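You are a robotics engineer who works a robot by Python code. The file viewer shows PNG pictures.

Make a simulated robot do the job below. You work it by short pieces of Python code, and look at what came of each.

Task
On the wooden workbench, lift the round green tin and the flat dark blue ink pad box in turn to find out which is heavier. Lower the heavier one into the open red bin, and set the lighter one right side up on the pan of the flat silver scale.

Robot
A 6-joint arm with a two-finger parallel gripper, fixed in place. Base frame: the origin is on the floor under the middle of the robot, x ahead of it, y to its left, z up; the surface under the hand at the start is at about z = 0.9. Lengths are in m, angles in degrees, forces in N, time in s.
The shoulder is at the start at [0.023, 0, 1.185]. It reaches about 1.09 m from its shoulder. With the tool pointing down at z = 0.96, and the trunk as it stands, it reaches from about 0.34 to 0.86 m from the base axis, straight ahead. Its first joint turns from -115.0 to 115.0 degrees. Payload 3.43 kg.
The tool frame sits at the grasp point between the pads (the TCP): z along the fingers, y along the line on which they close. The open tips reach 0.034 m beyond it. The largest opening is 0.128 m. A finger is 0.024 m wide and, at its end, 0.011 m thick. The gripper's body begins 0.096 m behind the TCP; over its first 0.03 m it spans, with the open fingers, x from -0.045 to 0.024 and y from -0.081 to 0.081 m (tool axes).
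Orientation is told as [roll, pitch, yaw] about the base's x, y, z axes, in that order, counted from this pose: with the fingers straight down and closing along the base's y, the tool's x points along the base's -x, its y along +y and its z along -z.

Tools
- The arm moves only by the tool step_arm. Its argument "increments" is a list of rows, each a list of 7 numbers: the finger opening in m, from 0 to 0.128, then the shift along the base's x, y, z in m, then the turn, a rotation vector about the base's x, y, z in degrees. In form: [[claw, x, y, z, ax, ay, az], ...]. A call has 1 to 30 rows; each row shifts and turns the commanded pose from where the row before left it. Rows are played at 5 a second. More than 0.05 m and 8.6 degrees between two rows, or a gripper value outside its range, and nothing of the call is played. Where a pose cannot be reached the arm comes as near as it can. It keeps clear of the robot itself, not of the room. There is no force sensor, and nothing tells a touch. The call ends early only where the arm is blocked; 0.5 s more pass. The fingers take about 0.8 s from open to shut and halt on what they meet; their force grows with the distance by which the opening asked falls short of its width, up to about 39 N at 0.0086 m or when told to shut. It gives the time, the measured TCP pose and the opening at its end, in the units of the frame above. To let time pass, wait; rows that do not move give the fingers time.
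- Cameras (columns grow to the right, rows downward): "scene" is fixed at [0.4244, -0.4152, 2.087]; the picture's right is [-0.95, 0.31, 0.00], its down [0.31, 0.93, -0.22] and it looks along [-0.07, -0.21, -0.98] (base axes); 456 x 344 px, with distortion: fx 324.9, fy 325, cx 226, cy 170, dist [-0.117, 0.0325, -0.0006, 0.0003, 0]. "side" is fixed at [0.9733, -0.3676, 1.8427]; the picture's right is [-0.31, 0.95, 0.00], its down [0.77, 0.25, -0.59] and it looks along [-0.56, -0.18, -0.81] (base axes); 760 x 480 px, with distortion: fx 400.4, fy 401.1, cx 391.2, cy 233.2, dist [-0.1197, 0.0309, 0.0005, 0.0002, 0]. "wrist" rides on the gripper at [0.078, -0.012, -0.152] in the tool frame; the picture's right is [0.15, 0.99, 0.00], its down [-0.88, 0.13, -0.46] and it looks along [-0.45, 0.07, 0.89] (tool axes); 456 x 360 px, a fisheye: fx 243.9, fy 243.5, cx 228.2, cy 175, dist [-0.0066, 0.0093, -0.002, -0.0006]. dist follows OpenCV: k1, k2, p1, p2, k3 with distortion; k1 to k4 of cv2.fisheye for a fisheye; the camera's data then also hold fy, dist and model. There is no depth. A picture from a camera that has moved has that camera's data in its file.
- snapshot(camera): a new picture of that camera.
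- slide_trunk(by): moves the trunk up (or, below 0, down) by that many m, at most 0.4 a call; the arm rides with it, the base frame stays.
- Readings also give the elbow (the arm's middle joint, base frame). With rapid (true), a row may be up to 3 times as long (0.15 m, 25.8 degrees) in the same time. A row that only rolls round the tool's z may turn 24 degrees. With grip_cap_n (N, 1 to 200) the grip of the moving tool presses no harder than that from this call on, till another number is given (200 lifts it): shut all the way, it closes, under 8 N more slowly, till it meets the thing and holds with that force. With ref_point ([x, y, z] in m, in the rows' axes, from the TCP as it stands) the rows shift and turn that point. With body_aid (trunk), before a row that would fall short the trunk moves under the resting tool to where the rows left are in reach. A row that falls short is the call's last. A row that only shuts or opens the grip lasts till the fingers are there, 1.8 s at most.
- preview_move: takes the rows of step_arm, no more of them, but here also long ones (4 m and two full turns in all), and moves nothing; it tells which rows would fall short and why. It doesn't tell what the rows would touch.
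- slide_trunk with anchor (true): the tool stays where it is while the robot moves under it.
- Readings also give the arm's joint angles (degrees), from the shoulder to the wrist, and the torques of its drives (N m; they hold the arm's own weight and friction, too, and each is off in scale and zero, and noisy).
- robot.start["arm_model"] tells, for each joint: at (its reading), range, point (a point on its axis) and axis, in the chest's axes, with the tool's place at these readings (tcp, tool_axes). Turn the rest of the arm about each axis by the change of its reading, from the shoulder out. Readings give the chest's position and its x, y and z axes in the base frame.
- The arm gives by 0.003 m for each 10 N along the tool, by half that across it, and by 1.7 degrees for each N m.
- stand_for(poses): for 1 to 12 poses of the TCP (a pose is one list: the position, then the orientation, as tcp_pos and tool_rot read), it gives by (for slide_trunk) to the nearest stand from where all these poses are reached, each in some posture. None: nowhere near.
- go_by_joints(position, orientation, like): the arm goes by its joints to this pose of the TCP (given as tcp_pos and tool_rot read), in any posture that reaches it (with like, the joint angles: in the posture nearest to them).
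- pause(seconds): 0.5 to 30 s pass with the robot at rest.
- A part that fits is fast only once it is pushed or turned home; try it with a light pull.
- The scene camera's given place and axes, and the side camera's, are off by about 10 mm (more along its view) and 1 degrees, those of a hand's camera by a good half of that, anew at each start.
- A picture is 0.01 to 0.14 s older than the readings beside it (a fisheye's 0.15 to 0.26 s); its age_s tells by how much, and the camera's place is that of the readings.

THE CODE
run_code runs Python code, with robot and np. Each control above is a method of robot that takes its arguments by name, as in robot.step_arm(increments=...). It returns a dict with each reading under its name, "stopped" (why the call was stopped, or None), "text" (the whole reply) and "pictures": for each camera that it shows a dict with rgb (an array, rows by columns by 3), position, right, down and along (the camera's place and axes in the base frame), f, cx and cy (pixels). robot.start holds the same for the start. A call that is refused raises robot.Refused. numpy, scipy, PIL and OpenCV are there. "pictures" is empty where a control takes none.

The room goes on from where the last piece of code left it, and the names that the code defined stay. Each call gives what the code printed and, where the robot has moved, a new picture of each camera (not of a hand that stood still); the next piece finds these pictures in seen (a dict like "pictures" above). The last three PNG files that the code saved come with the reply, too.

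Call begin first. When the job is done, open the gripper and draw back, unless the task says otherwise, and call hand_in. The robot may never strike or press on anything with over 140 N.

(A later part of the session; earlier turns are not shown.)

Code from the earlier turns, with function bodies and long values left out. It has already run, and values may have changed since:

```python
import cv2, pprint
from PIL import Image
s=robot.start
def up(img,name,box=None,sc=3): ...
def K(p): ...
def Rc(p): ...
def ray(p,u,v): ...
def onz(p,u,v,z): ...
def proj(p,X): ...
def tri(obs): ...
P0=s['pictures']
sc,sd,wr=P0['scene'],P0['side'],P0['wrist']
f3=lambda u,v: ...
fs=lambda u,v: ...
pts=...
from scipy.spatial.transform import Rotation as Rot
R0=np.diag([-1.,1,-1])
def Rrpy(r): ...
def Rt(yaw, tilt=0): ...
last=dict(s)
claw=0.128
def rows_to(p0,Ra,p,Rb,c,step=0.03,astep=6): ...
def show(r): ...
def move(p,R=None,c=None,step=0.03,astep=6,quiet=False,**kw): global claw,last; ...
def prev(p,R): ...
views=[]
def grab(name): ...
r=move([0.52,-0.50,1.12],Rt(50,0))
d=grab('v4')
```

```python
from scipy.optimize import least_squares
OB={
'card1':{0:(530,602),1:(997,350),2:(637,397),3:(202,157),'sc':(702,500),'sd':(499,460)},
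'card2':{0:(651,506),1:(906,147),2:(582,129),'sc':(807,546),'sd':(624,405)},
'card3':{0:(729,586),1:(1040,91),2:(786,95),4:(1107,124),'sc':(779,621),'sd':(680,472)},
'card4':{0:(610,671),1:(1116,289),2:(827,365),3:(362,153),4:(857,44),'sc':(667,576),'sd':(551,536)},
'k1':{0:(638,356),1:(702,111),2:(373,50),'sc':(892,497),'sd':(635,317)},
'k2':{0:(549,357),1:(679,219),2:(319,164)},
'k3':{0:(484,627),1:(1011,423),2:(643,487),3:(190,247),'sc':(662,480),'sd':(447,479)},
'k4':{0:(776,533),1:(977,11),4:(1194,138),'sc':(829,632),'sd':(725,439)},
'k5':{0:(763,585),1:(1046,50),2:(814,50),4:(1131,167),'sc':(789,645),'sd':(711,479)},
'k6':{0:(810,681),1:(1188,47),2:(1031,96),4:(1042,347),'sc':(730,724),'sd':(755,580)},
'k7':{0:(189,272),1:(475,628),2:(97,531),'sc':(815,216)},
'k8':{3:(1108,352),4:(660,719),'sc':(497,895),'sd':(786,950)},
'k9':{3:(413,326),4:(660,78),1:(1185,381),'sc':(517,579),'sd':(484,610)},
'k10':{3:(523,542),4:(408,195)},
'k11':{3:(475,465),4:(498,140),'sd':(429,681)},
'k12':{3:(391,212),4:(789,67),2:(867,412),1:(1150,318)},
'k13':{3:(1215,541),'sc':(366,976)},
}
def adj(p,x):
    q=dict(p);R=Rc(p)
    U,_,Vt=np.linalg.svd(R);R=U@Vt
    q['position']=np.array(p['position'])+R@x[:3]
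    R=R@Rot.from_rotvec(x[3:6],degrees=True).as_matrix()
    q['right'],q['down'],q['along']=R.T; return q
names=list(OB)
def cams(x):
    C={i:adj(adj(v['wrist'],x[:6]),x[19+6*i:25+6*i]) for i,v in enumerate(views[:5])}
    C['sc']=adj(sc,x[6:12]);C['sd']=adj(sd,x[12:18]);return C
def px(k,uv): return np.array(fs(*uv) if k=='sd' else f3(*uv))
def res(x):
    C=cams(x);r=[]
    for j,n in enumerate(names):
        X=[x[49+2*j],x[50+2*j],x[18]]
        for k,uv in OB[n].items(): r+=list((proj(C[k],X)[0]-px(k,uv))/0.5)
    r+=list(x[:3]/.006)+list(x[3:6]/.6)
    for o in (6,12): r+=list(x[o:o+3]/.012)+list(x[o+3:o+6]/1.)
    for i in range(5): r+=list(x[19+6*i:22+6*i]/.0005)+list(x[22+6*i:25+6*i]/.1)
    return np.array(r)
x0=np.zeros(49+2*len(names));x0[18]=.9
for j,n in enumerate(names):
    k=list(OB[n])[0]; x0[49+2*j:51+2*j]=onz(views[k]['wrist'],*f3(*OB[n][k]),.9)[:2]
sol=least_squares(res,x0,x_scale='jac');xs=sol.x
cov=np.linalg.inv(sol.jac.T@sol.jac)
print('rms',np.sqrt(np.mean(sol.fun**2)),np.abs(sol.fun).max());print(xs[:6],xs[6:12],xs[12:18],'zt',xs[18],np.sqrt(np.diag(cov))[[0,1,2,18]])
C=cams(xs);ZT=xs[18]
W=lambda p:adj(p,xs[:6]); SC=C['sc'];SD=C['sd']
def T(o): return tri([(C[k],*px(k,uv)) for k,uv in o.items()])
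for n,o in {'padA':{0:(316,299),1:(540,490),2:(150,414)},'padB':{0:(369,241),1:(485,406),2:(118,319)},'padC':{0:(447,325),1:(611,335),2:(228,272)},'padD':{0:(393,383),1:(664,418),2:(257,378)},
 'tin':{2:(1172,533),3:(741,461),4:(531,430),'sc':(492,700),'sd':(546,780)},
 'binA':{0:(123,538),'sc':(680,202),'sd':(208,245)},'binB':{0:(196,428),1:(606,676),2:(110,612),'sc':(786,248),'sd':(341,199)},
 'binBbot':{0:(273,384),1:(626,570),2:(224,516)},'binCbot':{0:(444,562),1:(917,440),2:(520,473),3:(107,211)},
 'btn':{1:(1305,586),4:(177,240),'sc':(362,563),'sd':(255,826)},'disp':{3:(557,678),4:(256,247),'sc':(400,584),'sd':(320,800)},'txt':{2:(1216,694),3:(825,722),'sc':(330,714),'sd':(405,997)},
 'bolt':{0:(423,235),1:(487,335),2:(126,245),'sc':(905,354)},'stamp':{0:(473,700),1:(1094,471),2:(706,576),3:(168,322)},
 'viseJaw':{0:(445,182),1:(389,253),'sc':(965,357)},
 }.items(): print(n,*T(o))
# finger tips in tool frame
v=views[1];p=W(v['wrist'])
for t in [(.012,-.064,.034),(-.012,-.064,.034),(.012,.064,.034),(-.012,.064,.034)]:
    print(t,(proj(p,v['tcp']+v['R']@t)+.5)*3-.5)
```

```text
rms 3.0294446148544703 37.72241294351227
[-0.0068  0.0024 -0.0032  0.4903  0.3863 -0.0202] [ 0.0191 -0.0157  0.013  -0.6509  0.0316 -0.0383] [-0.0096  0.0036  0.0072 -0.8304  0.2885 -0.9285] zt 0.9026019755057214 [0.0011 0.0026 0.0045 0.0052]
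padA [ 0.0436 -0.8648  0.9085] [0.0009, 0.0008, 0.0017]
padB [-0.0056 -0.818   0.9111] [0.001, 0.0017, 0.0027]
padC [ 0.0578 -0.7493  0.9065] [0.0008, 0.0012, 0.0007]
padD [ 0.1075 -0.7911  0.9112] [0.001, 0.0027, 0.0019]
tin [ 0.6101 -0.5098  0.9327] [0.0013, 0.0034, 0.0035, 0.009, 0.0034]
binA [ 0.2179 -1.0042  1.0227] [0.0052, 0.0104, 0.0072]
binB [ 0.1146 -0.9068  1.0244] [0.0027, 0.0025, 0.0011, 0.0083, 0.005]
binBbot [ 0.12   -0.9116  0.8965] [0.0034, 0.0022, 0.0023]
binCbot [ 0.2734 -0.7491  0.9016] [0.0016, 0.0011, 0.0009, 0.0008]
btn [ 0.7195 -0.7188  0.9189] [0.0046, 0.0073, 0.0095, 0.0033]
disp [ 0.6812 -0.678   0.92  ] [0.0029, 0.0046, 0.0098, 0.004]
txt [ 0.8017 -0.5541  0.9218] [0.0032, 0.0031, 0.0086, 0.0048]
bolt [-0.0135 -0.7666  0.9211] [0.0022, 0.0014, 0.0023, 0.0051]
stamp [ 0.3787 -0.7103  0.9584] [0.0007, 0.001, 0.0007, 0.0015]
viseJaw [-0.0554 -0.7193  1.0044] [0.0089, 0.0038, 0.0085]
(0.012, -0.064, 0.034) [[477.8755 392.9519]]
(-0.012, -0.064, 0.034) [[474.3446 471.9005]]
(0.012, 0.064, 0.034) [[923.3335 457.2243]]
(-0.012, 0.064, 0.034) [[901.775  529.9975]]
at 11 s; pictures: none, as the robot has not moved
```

```python
sol=least_squares(res,xs,x_scale='jac',loss='cauchy');xs=sol.x;C=cams(xs)
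for j,n in enumerate(names):
    X=[xs[49+2*j],xs[50+2*j],xs[18]]
    for k,uv in list(OB[n].items()):
        e=proj(C[k],X)[0]-px(k,uv)
        if np.linalg.norm(e)>1.5: print('drop',n,k,e); del OB[n][k]
sol=least_squares(res,xs,x_scale='jac');xs=sol.x
cov=np.linalg.pinv(sol.jac.T@sol.jac)
print('rms',np.sqrt(np.mean(sol.fun**2)),np.abs(sol.fun).max());print(xs[:6],xs[6:12],xs[12:18],'zt',xs[18],np.sqrt(np.diag(cov))[[0,1,2,18]])
C=cams(xs);ZT=xs[18];SC=C['sc'];SD=C['sd']
OBJ={'padA':{0:(316,299),1:(540,490),2:(150,414)},'padB':{0:(369,241),1:(485,406),2:(118,319)},'padC':{0:(447,325),1:(611,335),2:(228,272)},'padD':{0:(393,383),1:(664,418),2:(257,378)},
 'tin':{2:(1172,533),3:(741,461),4:(531,430),'sc':(492,700),'sd':(546,780)},
 'binA':{0:(123,538),'sc':(680,202),'sd':(208,245)},'binB':{0:(196,428),1:(606,676),2:(110,612),'sc':(786,248),'sd':(341,199)},
 'binBbot':{0:(273,384),1:(626,570),2:(224,516)},'binCbot':{0:(444,562),1:(917,440),2:(520,473),3:(107,211)},
 'btn':{1:(1305,586),4:(177,240),'sc':(362,563),'sd':(255,826)},'disp':{3:(557,678),4:(256,247),'sc':(400,584),'sd':(320,800)},'txt':{2:(1216,694),3:(825,722),'sc':(330,714),'sd':(405,997)},
 'bolt':{0:(423,235),1:(487,335),2:(126,245),'sc':(905,354)},'stamp':{0:(473,700),1:(1094,471),2:(706,576),3:(168,322)},
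 'viseJaw':{0:(445,182),1:(389,253),'sc':(965,357)}}
for n,o in OBJ.items(): print(n,*T(o))
v=views[1];p=W(v['wrist'])
for t in [(.012,-.064,.034),(-.012,-.064,.034),(.012,.064,.034),(-.012,.064,.034)]:
    print(t,(proj(p,v['tcp']+v['R']@t)+.5)*3-.5)
print('railbend',tri([(SC,*f3(222,418)),(SD,214,211)]),'railroot',tri([(SC,*f3(168,386)),(SD,176,220)]))
```

```text
drop card1 sc [-2.7201 -0.1647]
drop card3 sc [-1.9595  0.5861]
drop card4 sc [-2.2036  0.4361]
drop k3 sc [-1.9748 -0.7724]
drop k6 sc [-1.9183  0.6388]
drop k7 sc [-0.6458 -1.9835]
drop k8 sc [-1.9472  1.5005]
drop k9 3 [1.3898 3.0471]
drop k9 4 [-2.7002  0.4823]
drop k9 1 [2.1369 0.9506]
drop k9 sc [18.8612 -0.4867]
drop k9 sd [-1.1628  1.1988]
drop k13 3 [-2.2788  0.3854]
drop k13 sc [-2.4115  0.6289]
rms 0.8247847621721689 4.041711168828182
code6:10: RuntimeWarning: invalid value encountered in sqrt
  print('rms',np.sqrt(np.mean(sol.fun**2)),np.abs(sol.fun).max());print(xs[:6],xs[6:12],xs[12:18],'zt',xs[18],np.sqrt(np.diag(cov))[[0,1,2,18]])
[-0.0051 -0.0004 -0.002   0.2142  0.219  -0.0123] [ 0.0032 -0.0009  0.0023  0.1345  0.4894  0.1394] [ 0.0004  0.0041  0.0048 -0.9416 -0.1969 -0.685 ] zt 0.8986854250799127 [0.0012 0.0027 0.0047 0.0054]
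padA [ 0.0433 -0.8655  0.9056] [0.001, 0.0009, 0.0019]
padB [-0.0061 -0.8185  0.908 ] [0.0011, 0.0018, 0.0028]
padC [ 0.0577 -0.7496  0.903 ] [0.0009, 0.0014, 0.0008]
padD [ 0.1075 -0.7917  0.908 ] [0.0011, 0.0029, 0.002]
tin [ 0.6132 -0.5098  0.9291] [0.0007, 0.0021, 0.0029, 0.0052, 0.002]
binA [ 0.2187 -1.0082  1.0211] [0.0033, 0.0064, 0.0046]
binB [ 0.1145 -0.9094  1.0214] [0.0018, 0.0009, 0.0005, 0.004, 0.0031]
binBbot [ 0.1199 -0.9127  0.8938] [0.0033, 0.0023, 0.002]
binCbot [ 0.2737 -0.7492  0.8988] [0.0017, 0.001, 0.0014, 0.001]
btn [ 0.7234 -0.7211  0.9144] [0.0031, 0.0063, 0.0054, 0.0016]
disp [ 0.6847 -0.68    0.9162] [0.0018, 0.0037, 0.006, 0.0022]
txt [ 0.8065 -0.5548  0.9189] [0.0017, 0.0025, 0.0057, 0.0037]
bolt [-0.0142 -0.7683  0.9171] [0.001, 0.0011, 0.0013, 0.0016]
stamp [ 0.379  -0.7101  0.9561] [0.0002, 0.0013, 0.0013, 0.0007]
viseJaw [-0.0564 -0.7205  1.0002] [0.0079, 0.0046, 0.0063]
(0.012, -0.064, 0.034) [[472.5424 399.0703]]
(-0.012, -0.064, 0.034) [[469.5837 478.0757]]
(0.012, 0.064, 0.034) [[921.5487 463.0222]]
(-0.012, 0.064, 0.034) [[899.7606 535.9775]]
railbend (array([ 0.692 , -0.764 ,  1.3401]), [0.0013, 0.0013]) railroot (array([ 0.7302, -0.8073,  1.3445]), [0.0012, 0.0012])
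at 11 s; pictures: none, as the robot has not moved
```

```python
def ortho(p,x0,x1,y0,y1,z,ppm=2500,grid=0.02):
    xs_=np.arange(x0,x1,1/ppm);ys_=np.arange(y1,y0,-1/ppm)
    X,Y=np.meshgrid(xs_,ys_);P=np.stack([X.ravel(),Y.ravel(),np.full(X.size,z)],1)
    uv=proj(p,P).astype(np.float32).reshape(*X.shape,2)
    im=cv2.remap(np.ascontiguousarray(p['rgb']),uv[...,0],uv[...,1],cv2.INTER_CUBIC)
    ov=im.copy()
    for g in np.arange(np.ceil(x0/grid-1e-6)*grid,x1,grid):
        c=int(round((g-x0)*ppm));cv2.line(ov,(c,0),(c,im.shape[0]),(0,255,255),1);cv2.putText(im,'%.2f'%g,(c+2,12),0,.4,(255,0,255),1);cv2.putText(ov,'%.2f'%g,(c+2,12),0,.4,(255,0,255),1)
    for g in np.arange(np.ceil(y0/grid-1e-6)*grid,y1,grid):
        c=int(round((y1-g)*ppm));cv2.line(ov,(0,c),(im.shape[1],c),(0,255,255),1);cv2.putText(im,'%.2f'%g,(2,c-2),0,.4,(255,0,255),1);cv2.putText(ov,'%.2f'%g,(2,c-2),0,.4,(255,0,255),1)
    return cv2.addWeighted(im,.75,ov,.25,0)
def save(n,*ims): Image.fromarray(np.hstack(ims)).save(n)
save('a.png',*[ortho(C[k],.54,.68,-.58,-.44,.929,3000) for k in (2,3,4)])
save('b.png',*[ortho(C[k],.58,.92,-.8,-.46,.917,2000,.04) for k in (4,'sd')])
for i in range(6):
    r=robot.pause(seconds=0.5);print(r['joint torques'],r['tcp_pos'])
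last=r
```

```text
[-2.44, -30.22, 0.1, -11.24, -0.26, -0.07, -0.21] [0.5207, -0.5001, 1.1206]
[-1.92, -29.37, 0.14, -10.93, -0.23, -0.01, -0.14] [0.5207, -0.5001, 1.1206]
[-2.04, -29.43, -0.12, -11.19, -0.13, -0.08, -0.12] [0.5207, -0.5001, 1.1206]
[-1.93, -29.45, -0.34, -11.16, -0.25, 0.02, -0.16] [0.5207, -0.5001, 1.1206]
[-2.28, -29.56, -0.19, -11.69, -0.05, 0.05, -0.15] [0.5207, -0.5001, 1.1206]
[-2.28, -29.2, -0.5, -11.09, -0.15, -0.07, -0.18] [0.5207, -0.5001, 1.1206]
at 14 s; pictures: scene, wrist, side, a.png, b.png
```

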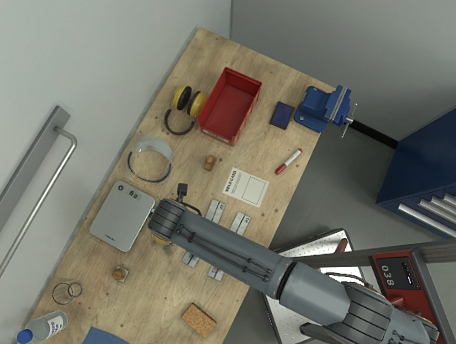

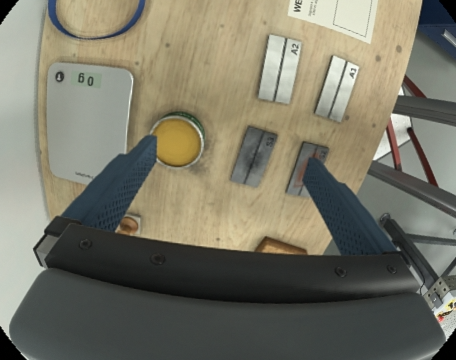

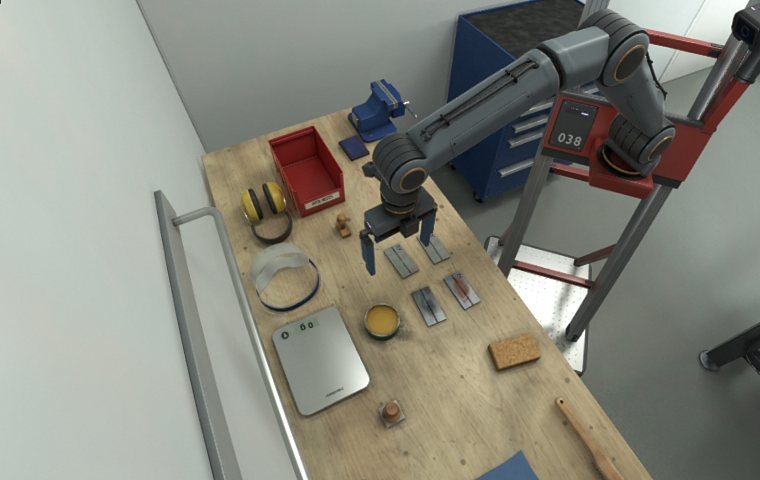

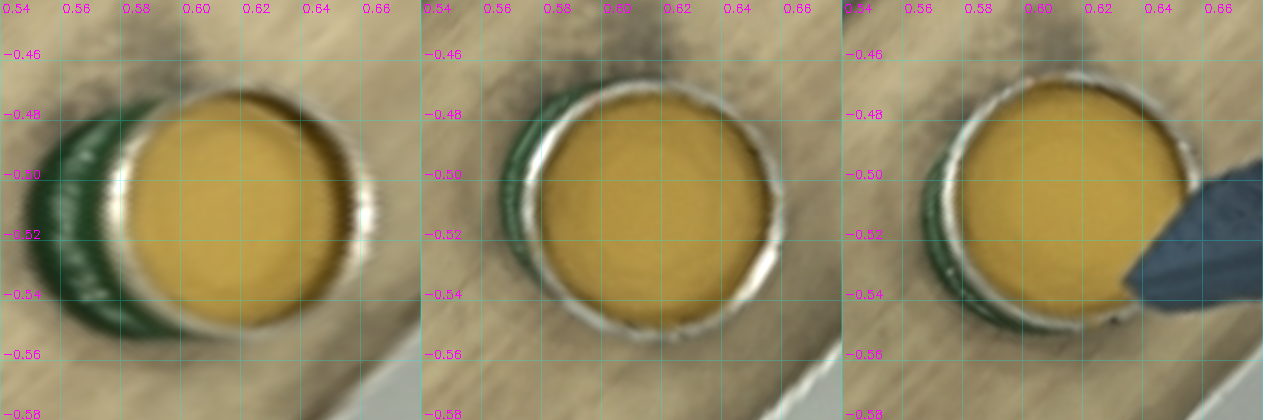

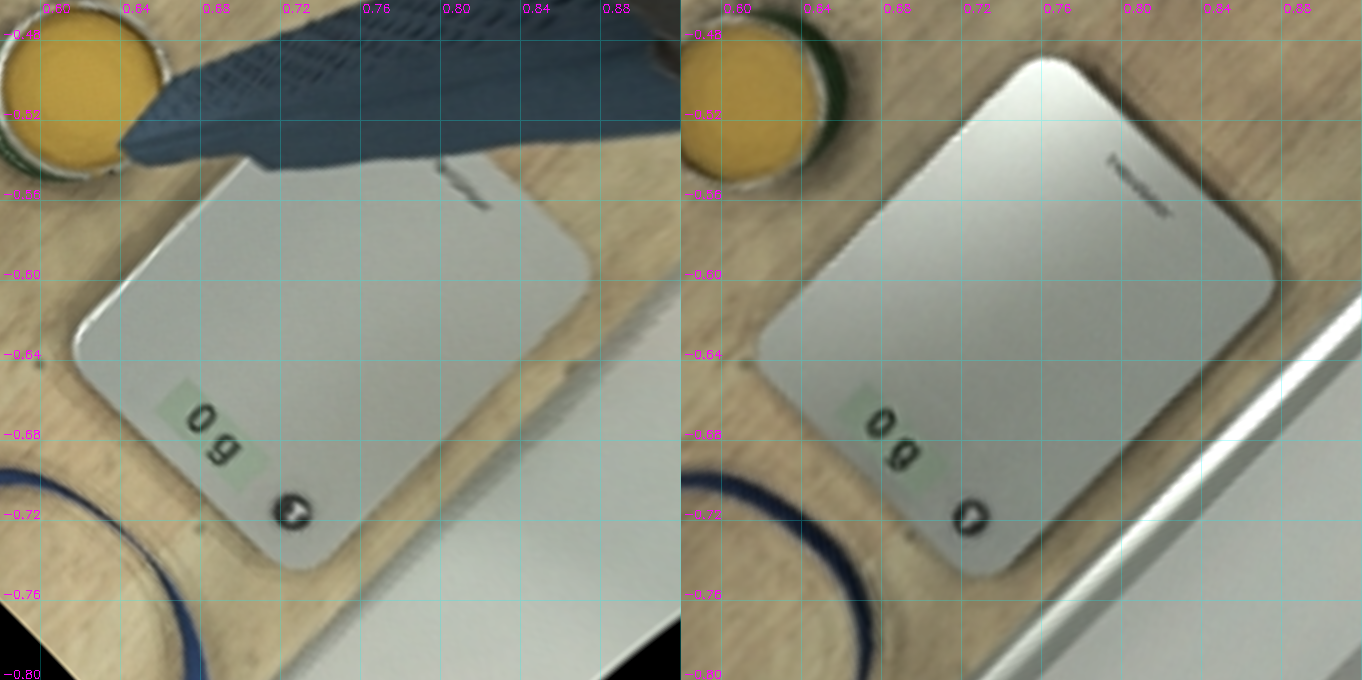

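```python
WP=np.array([0.52,-0.60,1.02]);WR=Rt(-44,16)
def weigh(cyc=2,n=12):
    global last
    out={1:[],-1:[]}
    move(WP,WR,quiet=True);move(WP,WR,quiet=True)
    for c in range(cyc):
        for sg in (1,-1):
            rows=[[claw,0,0,-sg*0.01,0,0,0]]*3+[[claw,0,0,0,0,0,0]]+[[claw,0,0,sg*0.005,0,0,0]]*6
            last=robot.step_arm(increments=rows)
            t=[]
            for i in range(n):
                last=robot.pause(seconds=0.5);t.append(last['joint torques'])
            out[sg]+=t;print(sg,np.mean(t,0),last['tcp_pos'],last['joint angles'],last['chest position'][2])
    m=(np.mean(out[1],0)+np.mean(out[-1],0))/2
    print('mean',m,'sem',np.std(out[1],0)/np.sqrt(2*len(out[1])));return m,out
move([0.52,-0.58,1.12],WR)
move(WP,WR)
base=weigh()
d=grab('v5');up(d['wrist']['rgb'],'a.png')
```

```text
t 18.1 tcp [0.5224, -0.5809, 1.1216] [0.2, -15.5, -44.0] w 0.1277 q [49.9, 38.6, 0.0, 74.1, 2.2, 51.8, -7.1] tq [-1.49, -30.31, -0.02, -11.3, -0.16, -0.34, -0.13] stop None
t 19.4 tcp [0.5192, -0.6004, 1.02] [-0.1, -16.2, -43.7] w 0.1277 q [51.1, 46.0, 0.0, 75.9, 3.0, 42.1, -9.2] tq [-1.99, -30.77, -0.05, -10.59, -0.22, -0.46, -0.14] stop None
1 [ -2.0242 -31.2842   0.14   -10.8692  -0.14    -0.3717  -0.1575] [0.52, -0.5983, 1.0189] [50.9, 46.0, 0.0, 75.9, 2.9, 42.1, -9.0] 1.1854
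-1 [ -1.89   -31.1967   0.1442 -10.8692  -0.1433  -0.3792  -0.1383] [0.5202, -0.5984, 1.0189] [50.9, 46.0, 0.0, 76.0, 2.9, 42.0, -9.0] 1.1854
1 [ -2.1358 -31.21    -0.1717 -10.9033  -0.1283  -0.39    -0.1533] [0.5215, -0.5997, 1.0189] [50.9, 46.0, 0.0, 75.8, 2.9, 42.1, -9.0] 1.1854
-1 [ -1.8575 -31.2183  -0.0683 -10.9433  -0.1425  -0.3792  -0.1592] [0.5211, -0.5995, 1.018] [50.9, 46.0, 0.0, 76.0, 2.9, 42.0, -9.0] 1.1854
mean [ -1.9769 -31.2273   0.011  -10.8962  -0.1385  -0.38    -0.1521] sem [0.038  0.0362 0.0452 0.0363 0.0064 0.0078 0.0078]
at 54 s; pictures: scene, wrist, side, a.png
```

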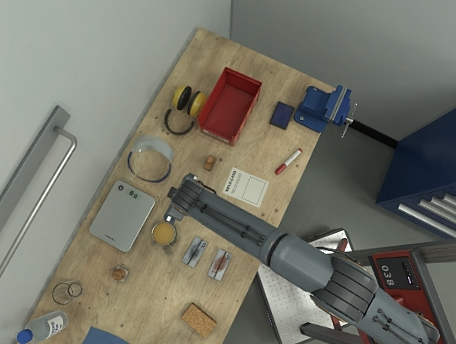

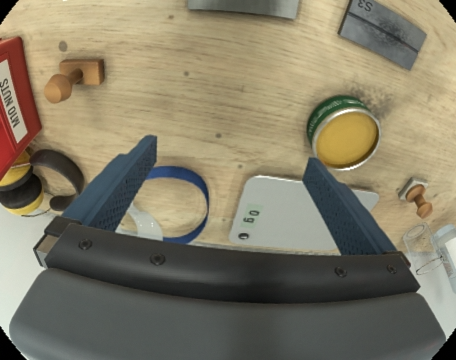

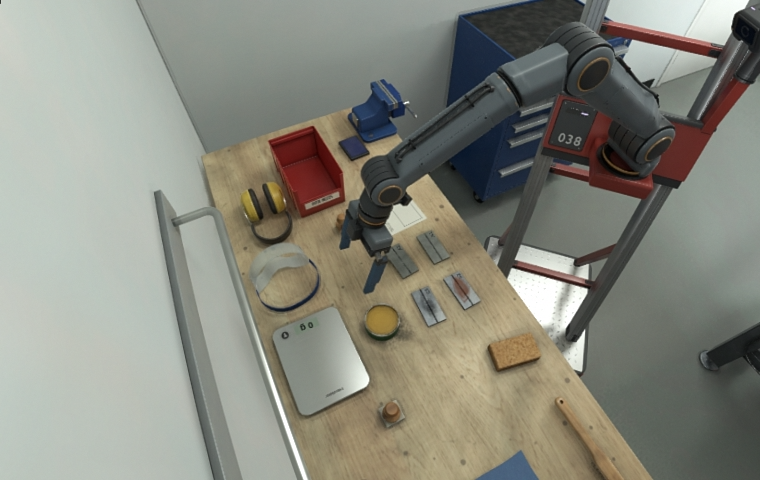

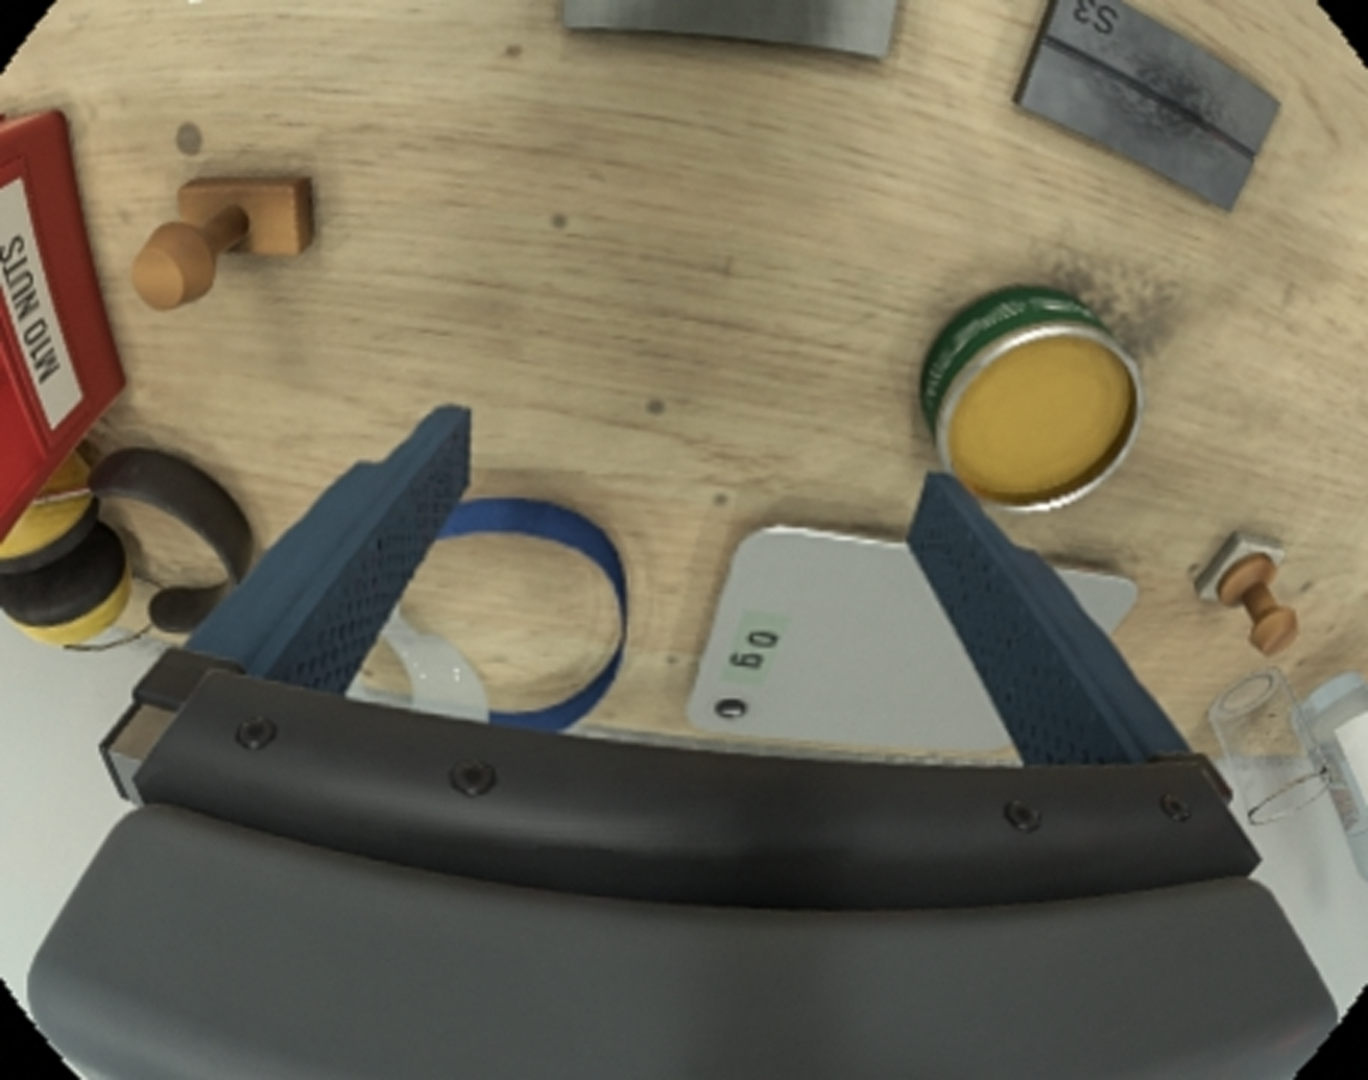

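```python
def hd(yaw): return np.array([np.cos(np.radians(yaw)),np.sin(np.radians(yaw)),0])
TIN=np.array([0.616,-0.510,0.922])
G=TIN-WR[:,2]*(0.018/np.cos(np.radians(16)));print(G)
move(G+[0,0,0.08],WR);move(G+[0,0,0.045],WR,step=.015)
d=grab('v6');p=W(d['wrist']);up(p['rgb'],'a.png')
save('b.png',*[ortho(W(views[k]['wrist']),.54,.68,-.58,-.44,.931,3000) for k in (3,5,6)])
```

```text
[ 0.6123 -0.5064  0.94  ]
t 55.8 tcp [0.6127, -0.508, 1.0224] [0.3, -16.0, -44.0] w 0.1277 q [40.4, 45.8, 0.0, 75.8, -1.0, 42.5, 4.1] tq [-1.14, -31.75, 0.07, -10.21, -0.15, -0.46, -0.14] stop None
t 56.8 tcp [0.6112, -0.5049, 0.9827] [0.2, -15.6, -43.9] w 0.1277 q [40.3, 48.4, 0.0, 76.6, -1.4, 39.5, 4.5] tq [-0.83, -32.04, -0.24, -10.26, -0.17, -0.49, -0.16] stop None
at 57 s; pictures: scene, wrist, side, a.png, b.png
```

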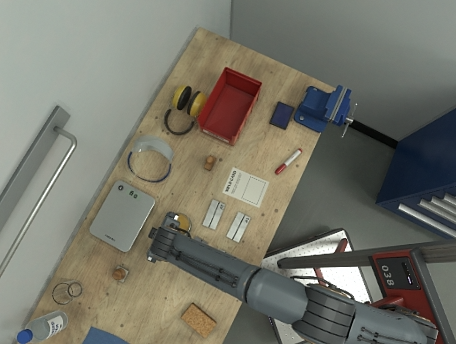

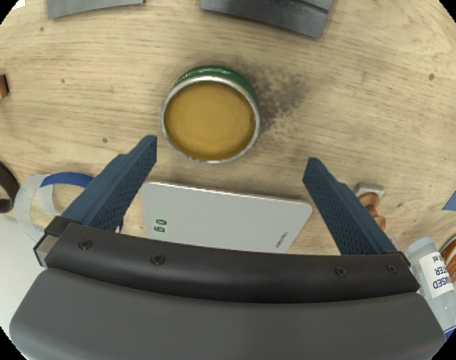

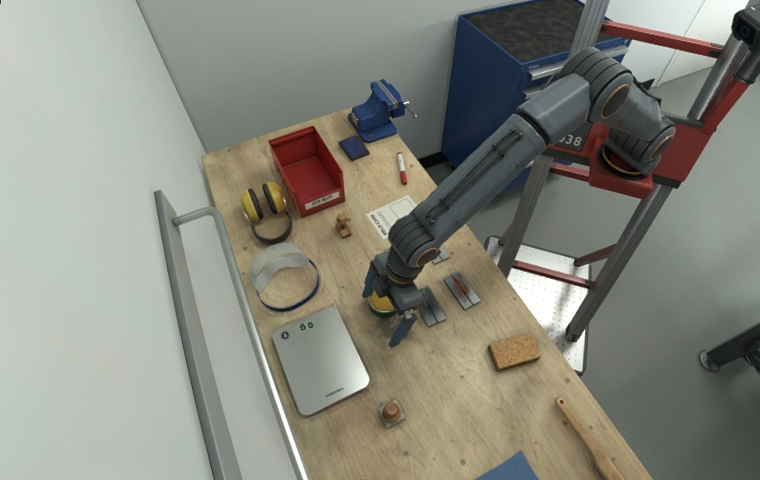

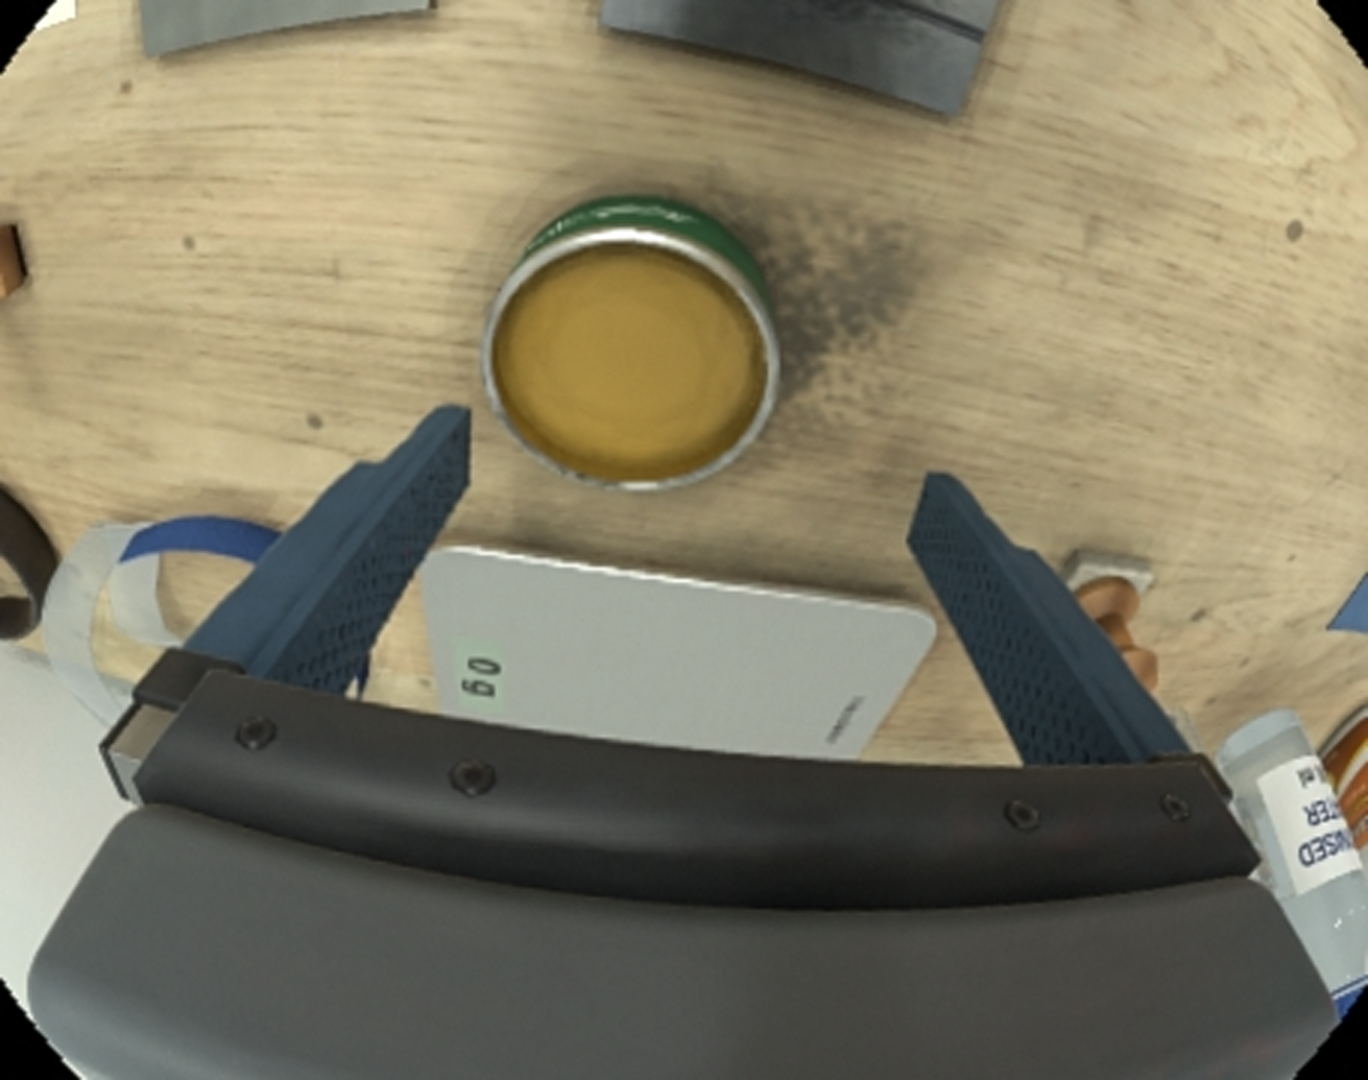

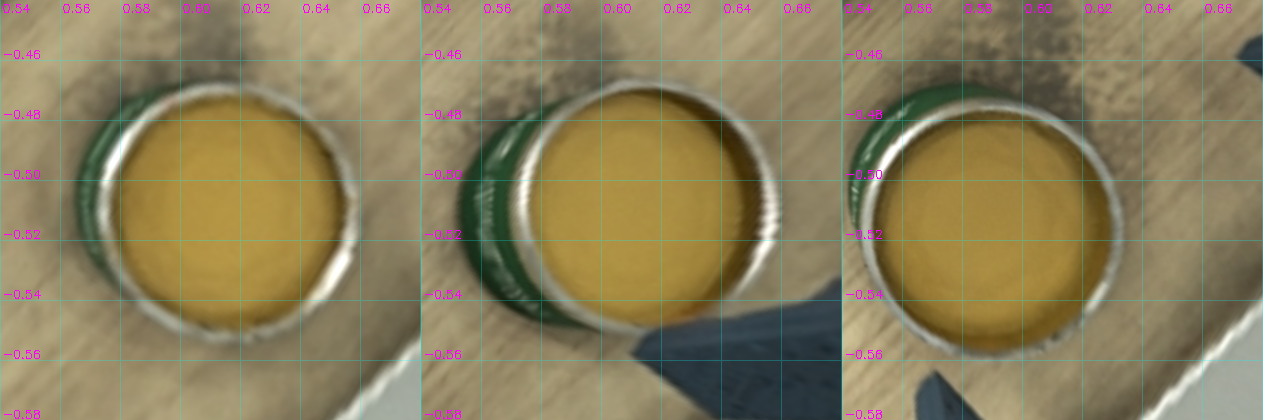

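```python
last=robot.pause(seconds=2);show(last)
d=grab('v7')
save('a.png',*[ortho(W(views[k]['wrist']),.52,.70,-.60,-.42,.931,2500) for k in (5,6,7)])
save('b.png',*[cv2.resize(views[k]['side']['rgb'][250:370,330:450],None,fx=4,fy=4,interpolation=cv2.INTER_CUBIC) for k in (0,5,7)])
df=np.abs(views[7]['side']['rgb'].astype(int)-views[0]['side']['rgb']).clip(0,85)*3
up(df.astype(np.uint8),'c.png',(180,60,620,480),2)
```

```text
t 59.0 tcp [0.6112, -0.5051, 0.983] [0.2, -15.6, -43.9] w 0.1277 q [40.3, 48.4, 0.0, 76.6, -1.4, 39.5, 4.5] tq [-2.32, -31.34, -0.08, -10.3, -0.19, -0.4, -0.15] stop None
at 59 s; pictures: scene, wrist, side, a.png, b.png, c.png
```

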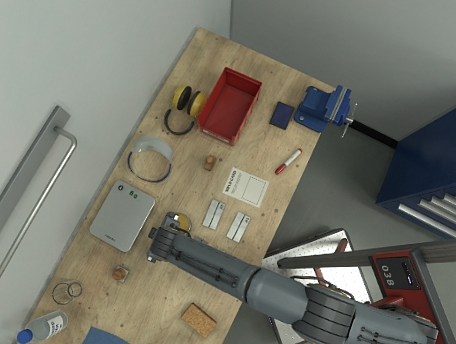

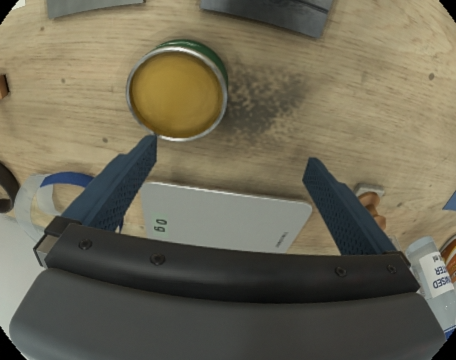

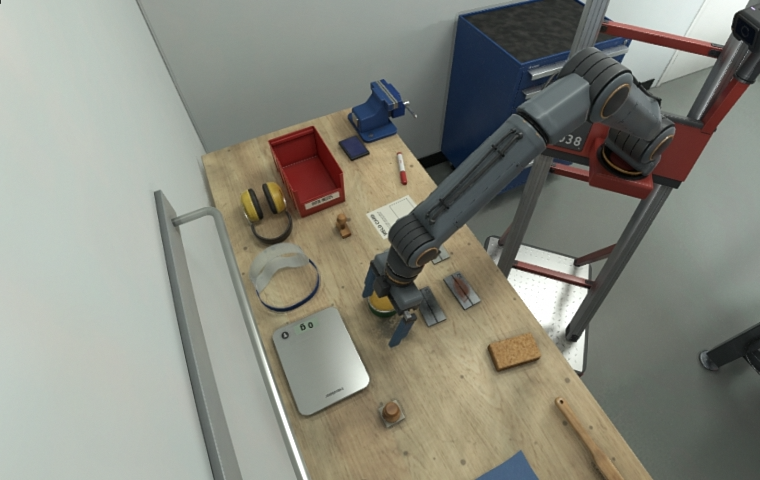

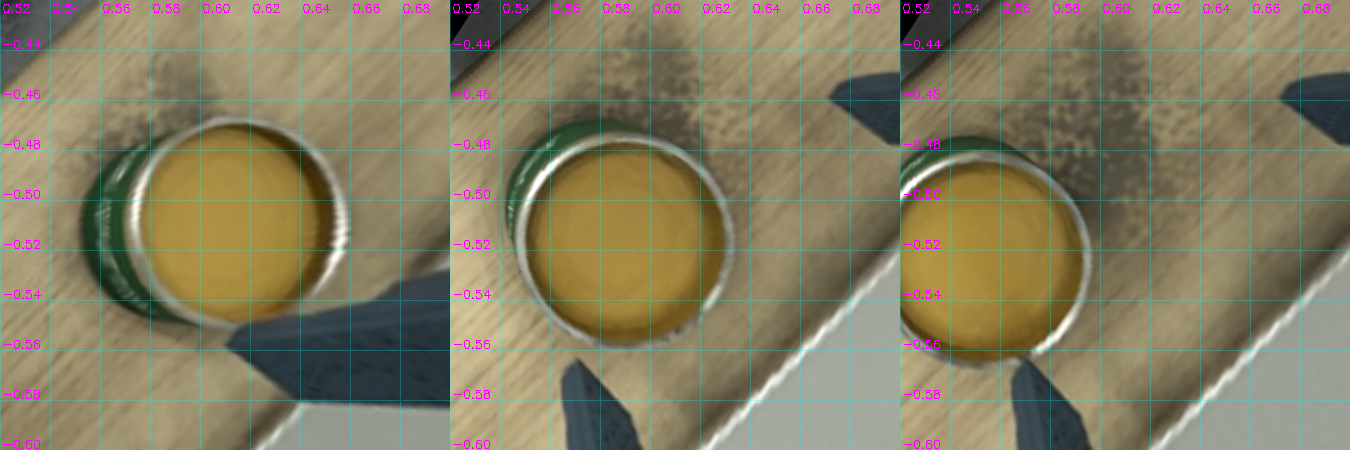

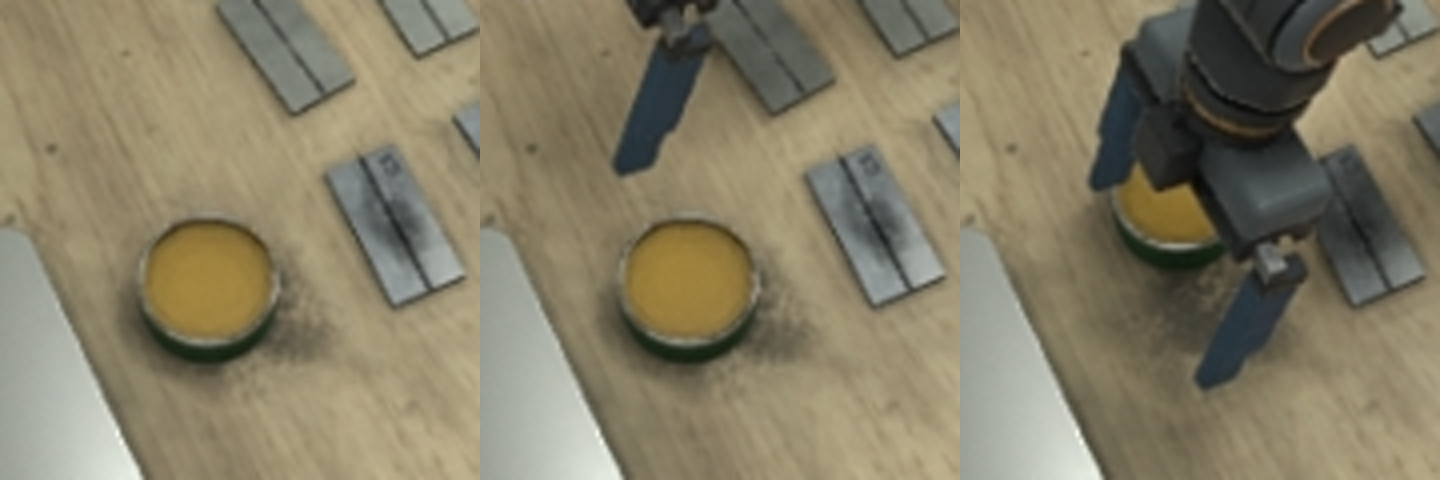

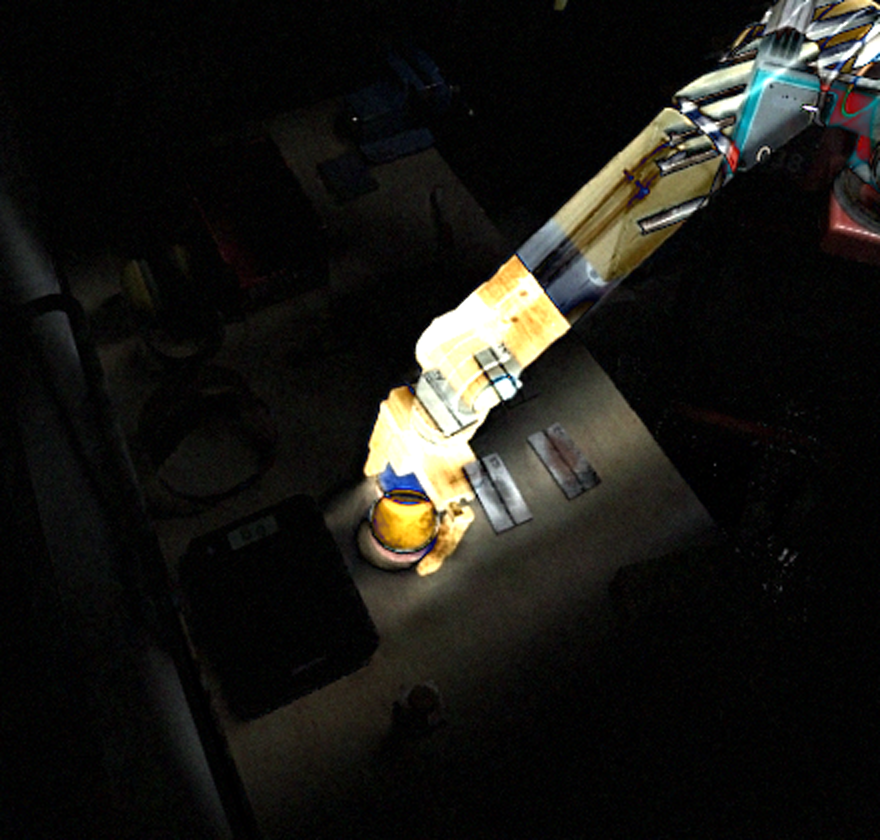

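```python
def find_tin(p,c,z=0.931,r=0.07):
    ppm=2000;xs_=np.arange(c[0]-r,c[0]+r,1/ppm);ys_=np.arange(c[1]-r,c[1]+r,1/ppm)
    X,Y=np.meshgrid(xs_,ys_);P=np.stack([X.ravel(),Y.ravel(),np.full(X.size,z)],1)
    uv=proj(p,P).astype(np.float32).reshape(*X.shape,2)
    im=cv2.remap(np.ascontiguousarray(p['rgb']),uv[...,0],uv[...,1],cv2.INTER_LINEAR)
    h=cv2.cvtColor(im,cv2.COLOR_RGB2HSV)
    m=((h[...,0]>10)&(h[...,0]<32)&(h[...,1]>135)).astype(np.uint8)
    m=cv2.morphologyEx(m,cv2.MORPH_OPEN,np.ones((5,5),np.uint8))
    cs,_=cv2.findContours(m,cv2.RETR_EXTERNAL,cv2.CHAIN_APPROX_NONE);cc=max(cs,key=cv2.contourArea)
    (u,v),rr=cv2.minEnclosingCircle(cc);return np.array([xs_[0]+u/ppm,ys_[0]+v/ppm,rr/ppm])
print(find_tin(W(views[7]['wrist']),[.555,-.524]))
TIN=np.array([0.553,-0.524,0.922]);G=TIN-WR[:,2]*(0.018/np.cos(np.radians(16)))
move(np.array(last['tcp_pos'])+[0,0,0.015],WR,quiet=True)
move(G+[0,0,0.058],WR);
for i in range(2):
    last=robot.pause(seconds=1.5);d=grab('v');print(find_tin(W(d['wrist']),TIN))
save('b.png',*[ortho(W(views[k]['wrist']),.48,.62,-.60,-.46,.931,3000) for k in (7,8,9)])
```

```text
[ 0.5535 -0.5246  0.0397]
t 60.6 tcp [0.5493, -0.5188, 0.9966] [-0.2, -16.0, -44.0] w 0.1277 q [44.6, 42.6, 0.0, 85.9, -0.1, 35.4, -0.5] tq [-2.54, -29.79, 0.28, -10.39, -0.19, -0.32, -0.1] stop None
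[ 0.555  -0.5246  0.0395]
[ 0.5547 -0.5248  0.0394]
at 64 s; pictures: scene, wrist, side, b.png
```

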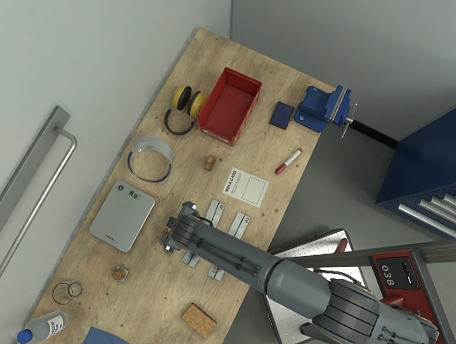

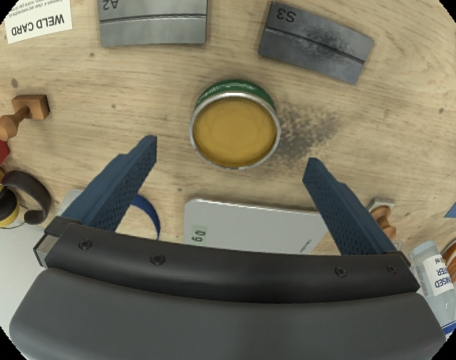

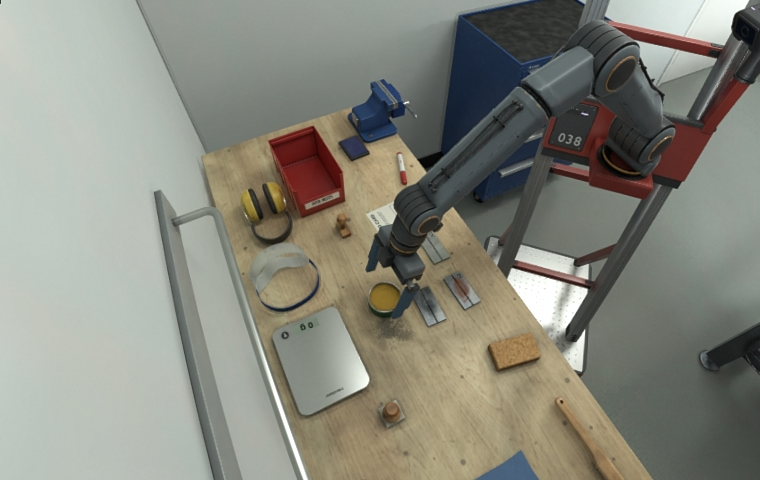

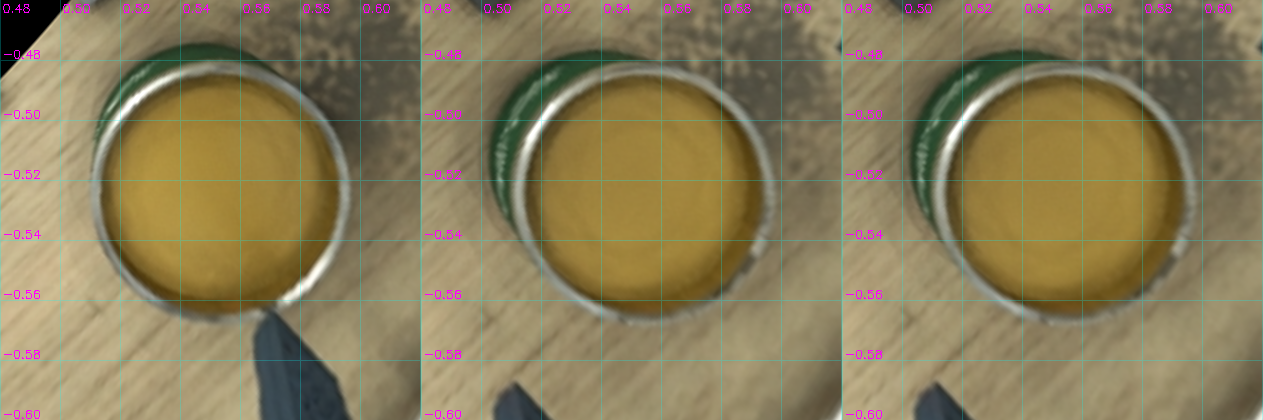

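```python
TIN=np.array([0.5535,-0.524,0.922]);G=TIN-WR[:,2]*(0.018/np.cos(np.radians(16)))
move(G+[0,0,0.03],WR,step=.01)
last=robot.pause(seconds=0.5);d=grab('v');t=find_tin(W(d['wrist']),TIN);print(t)
if np.linalg.norm(t[:2]-TIN[:2])<0.005:
    move(G+[0,0,0.001],WR,step=.007)
    last=robot.pause(seconds=0.5);show(last);d=grab('v');print(find_tin(W(d['wrist']),TIN))
up(d['wrist']['rgb'],'a.png',(100,50,360,260),4);up(d['side']['rgb'],'b.png',(320,220,460,360),6)
```

```text
t 64.6 tcp [0.5504, -0.5206, 0.9708] [-0.2, -16.0, -44.1] w 0.1277 q [44.7, 44.9, 0.0, 85.6, -0.2, 33.5, -0.4] tq [-2.39, -29.98, -0.3, -9.25, -0.29, -0.46, -0.08] stop None
[ 0.5566 -0.5247  0.0396]
t 66.5 tcp [0.5492, -0.5224, 0.9424] [0.2, -15.8, -44.2] w 0.1277 q [44.9, 47.2, 0.0, 85.7, 0.8, 31.3, -1.3] tq [-1.93, -30.27, 0.04, -9.77, -0.17, -0.45, -0.16] stop None
t 67.0 tcp [0.5492, -0.5224, 0.942] [0.2, -15.8, -44.2] w 0.1277 q [44.9, 47.2, 0.0, 85.7, 0.8, 31.2, -1.3] tq [-2.36, -30.48, -0.35, -10.07, -0.17, -0.45, -0.18] stop None
[ 0.5561 -0.5242  0.0395]
at 67 s; pictures: scene, wrist, side, a.png, b.png
```

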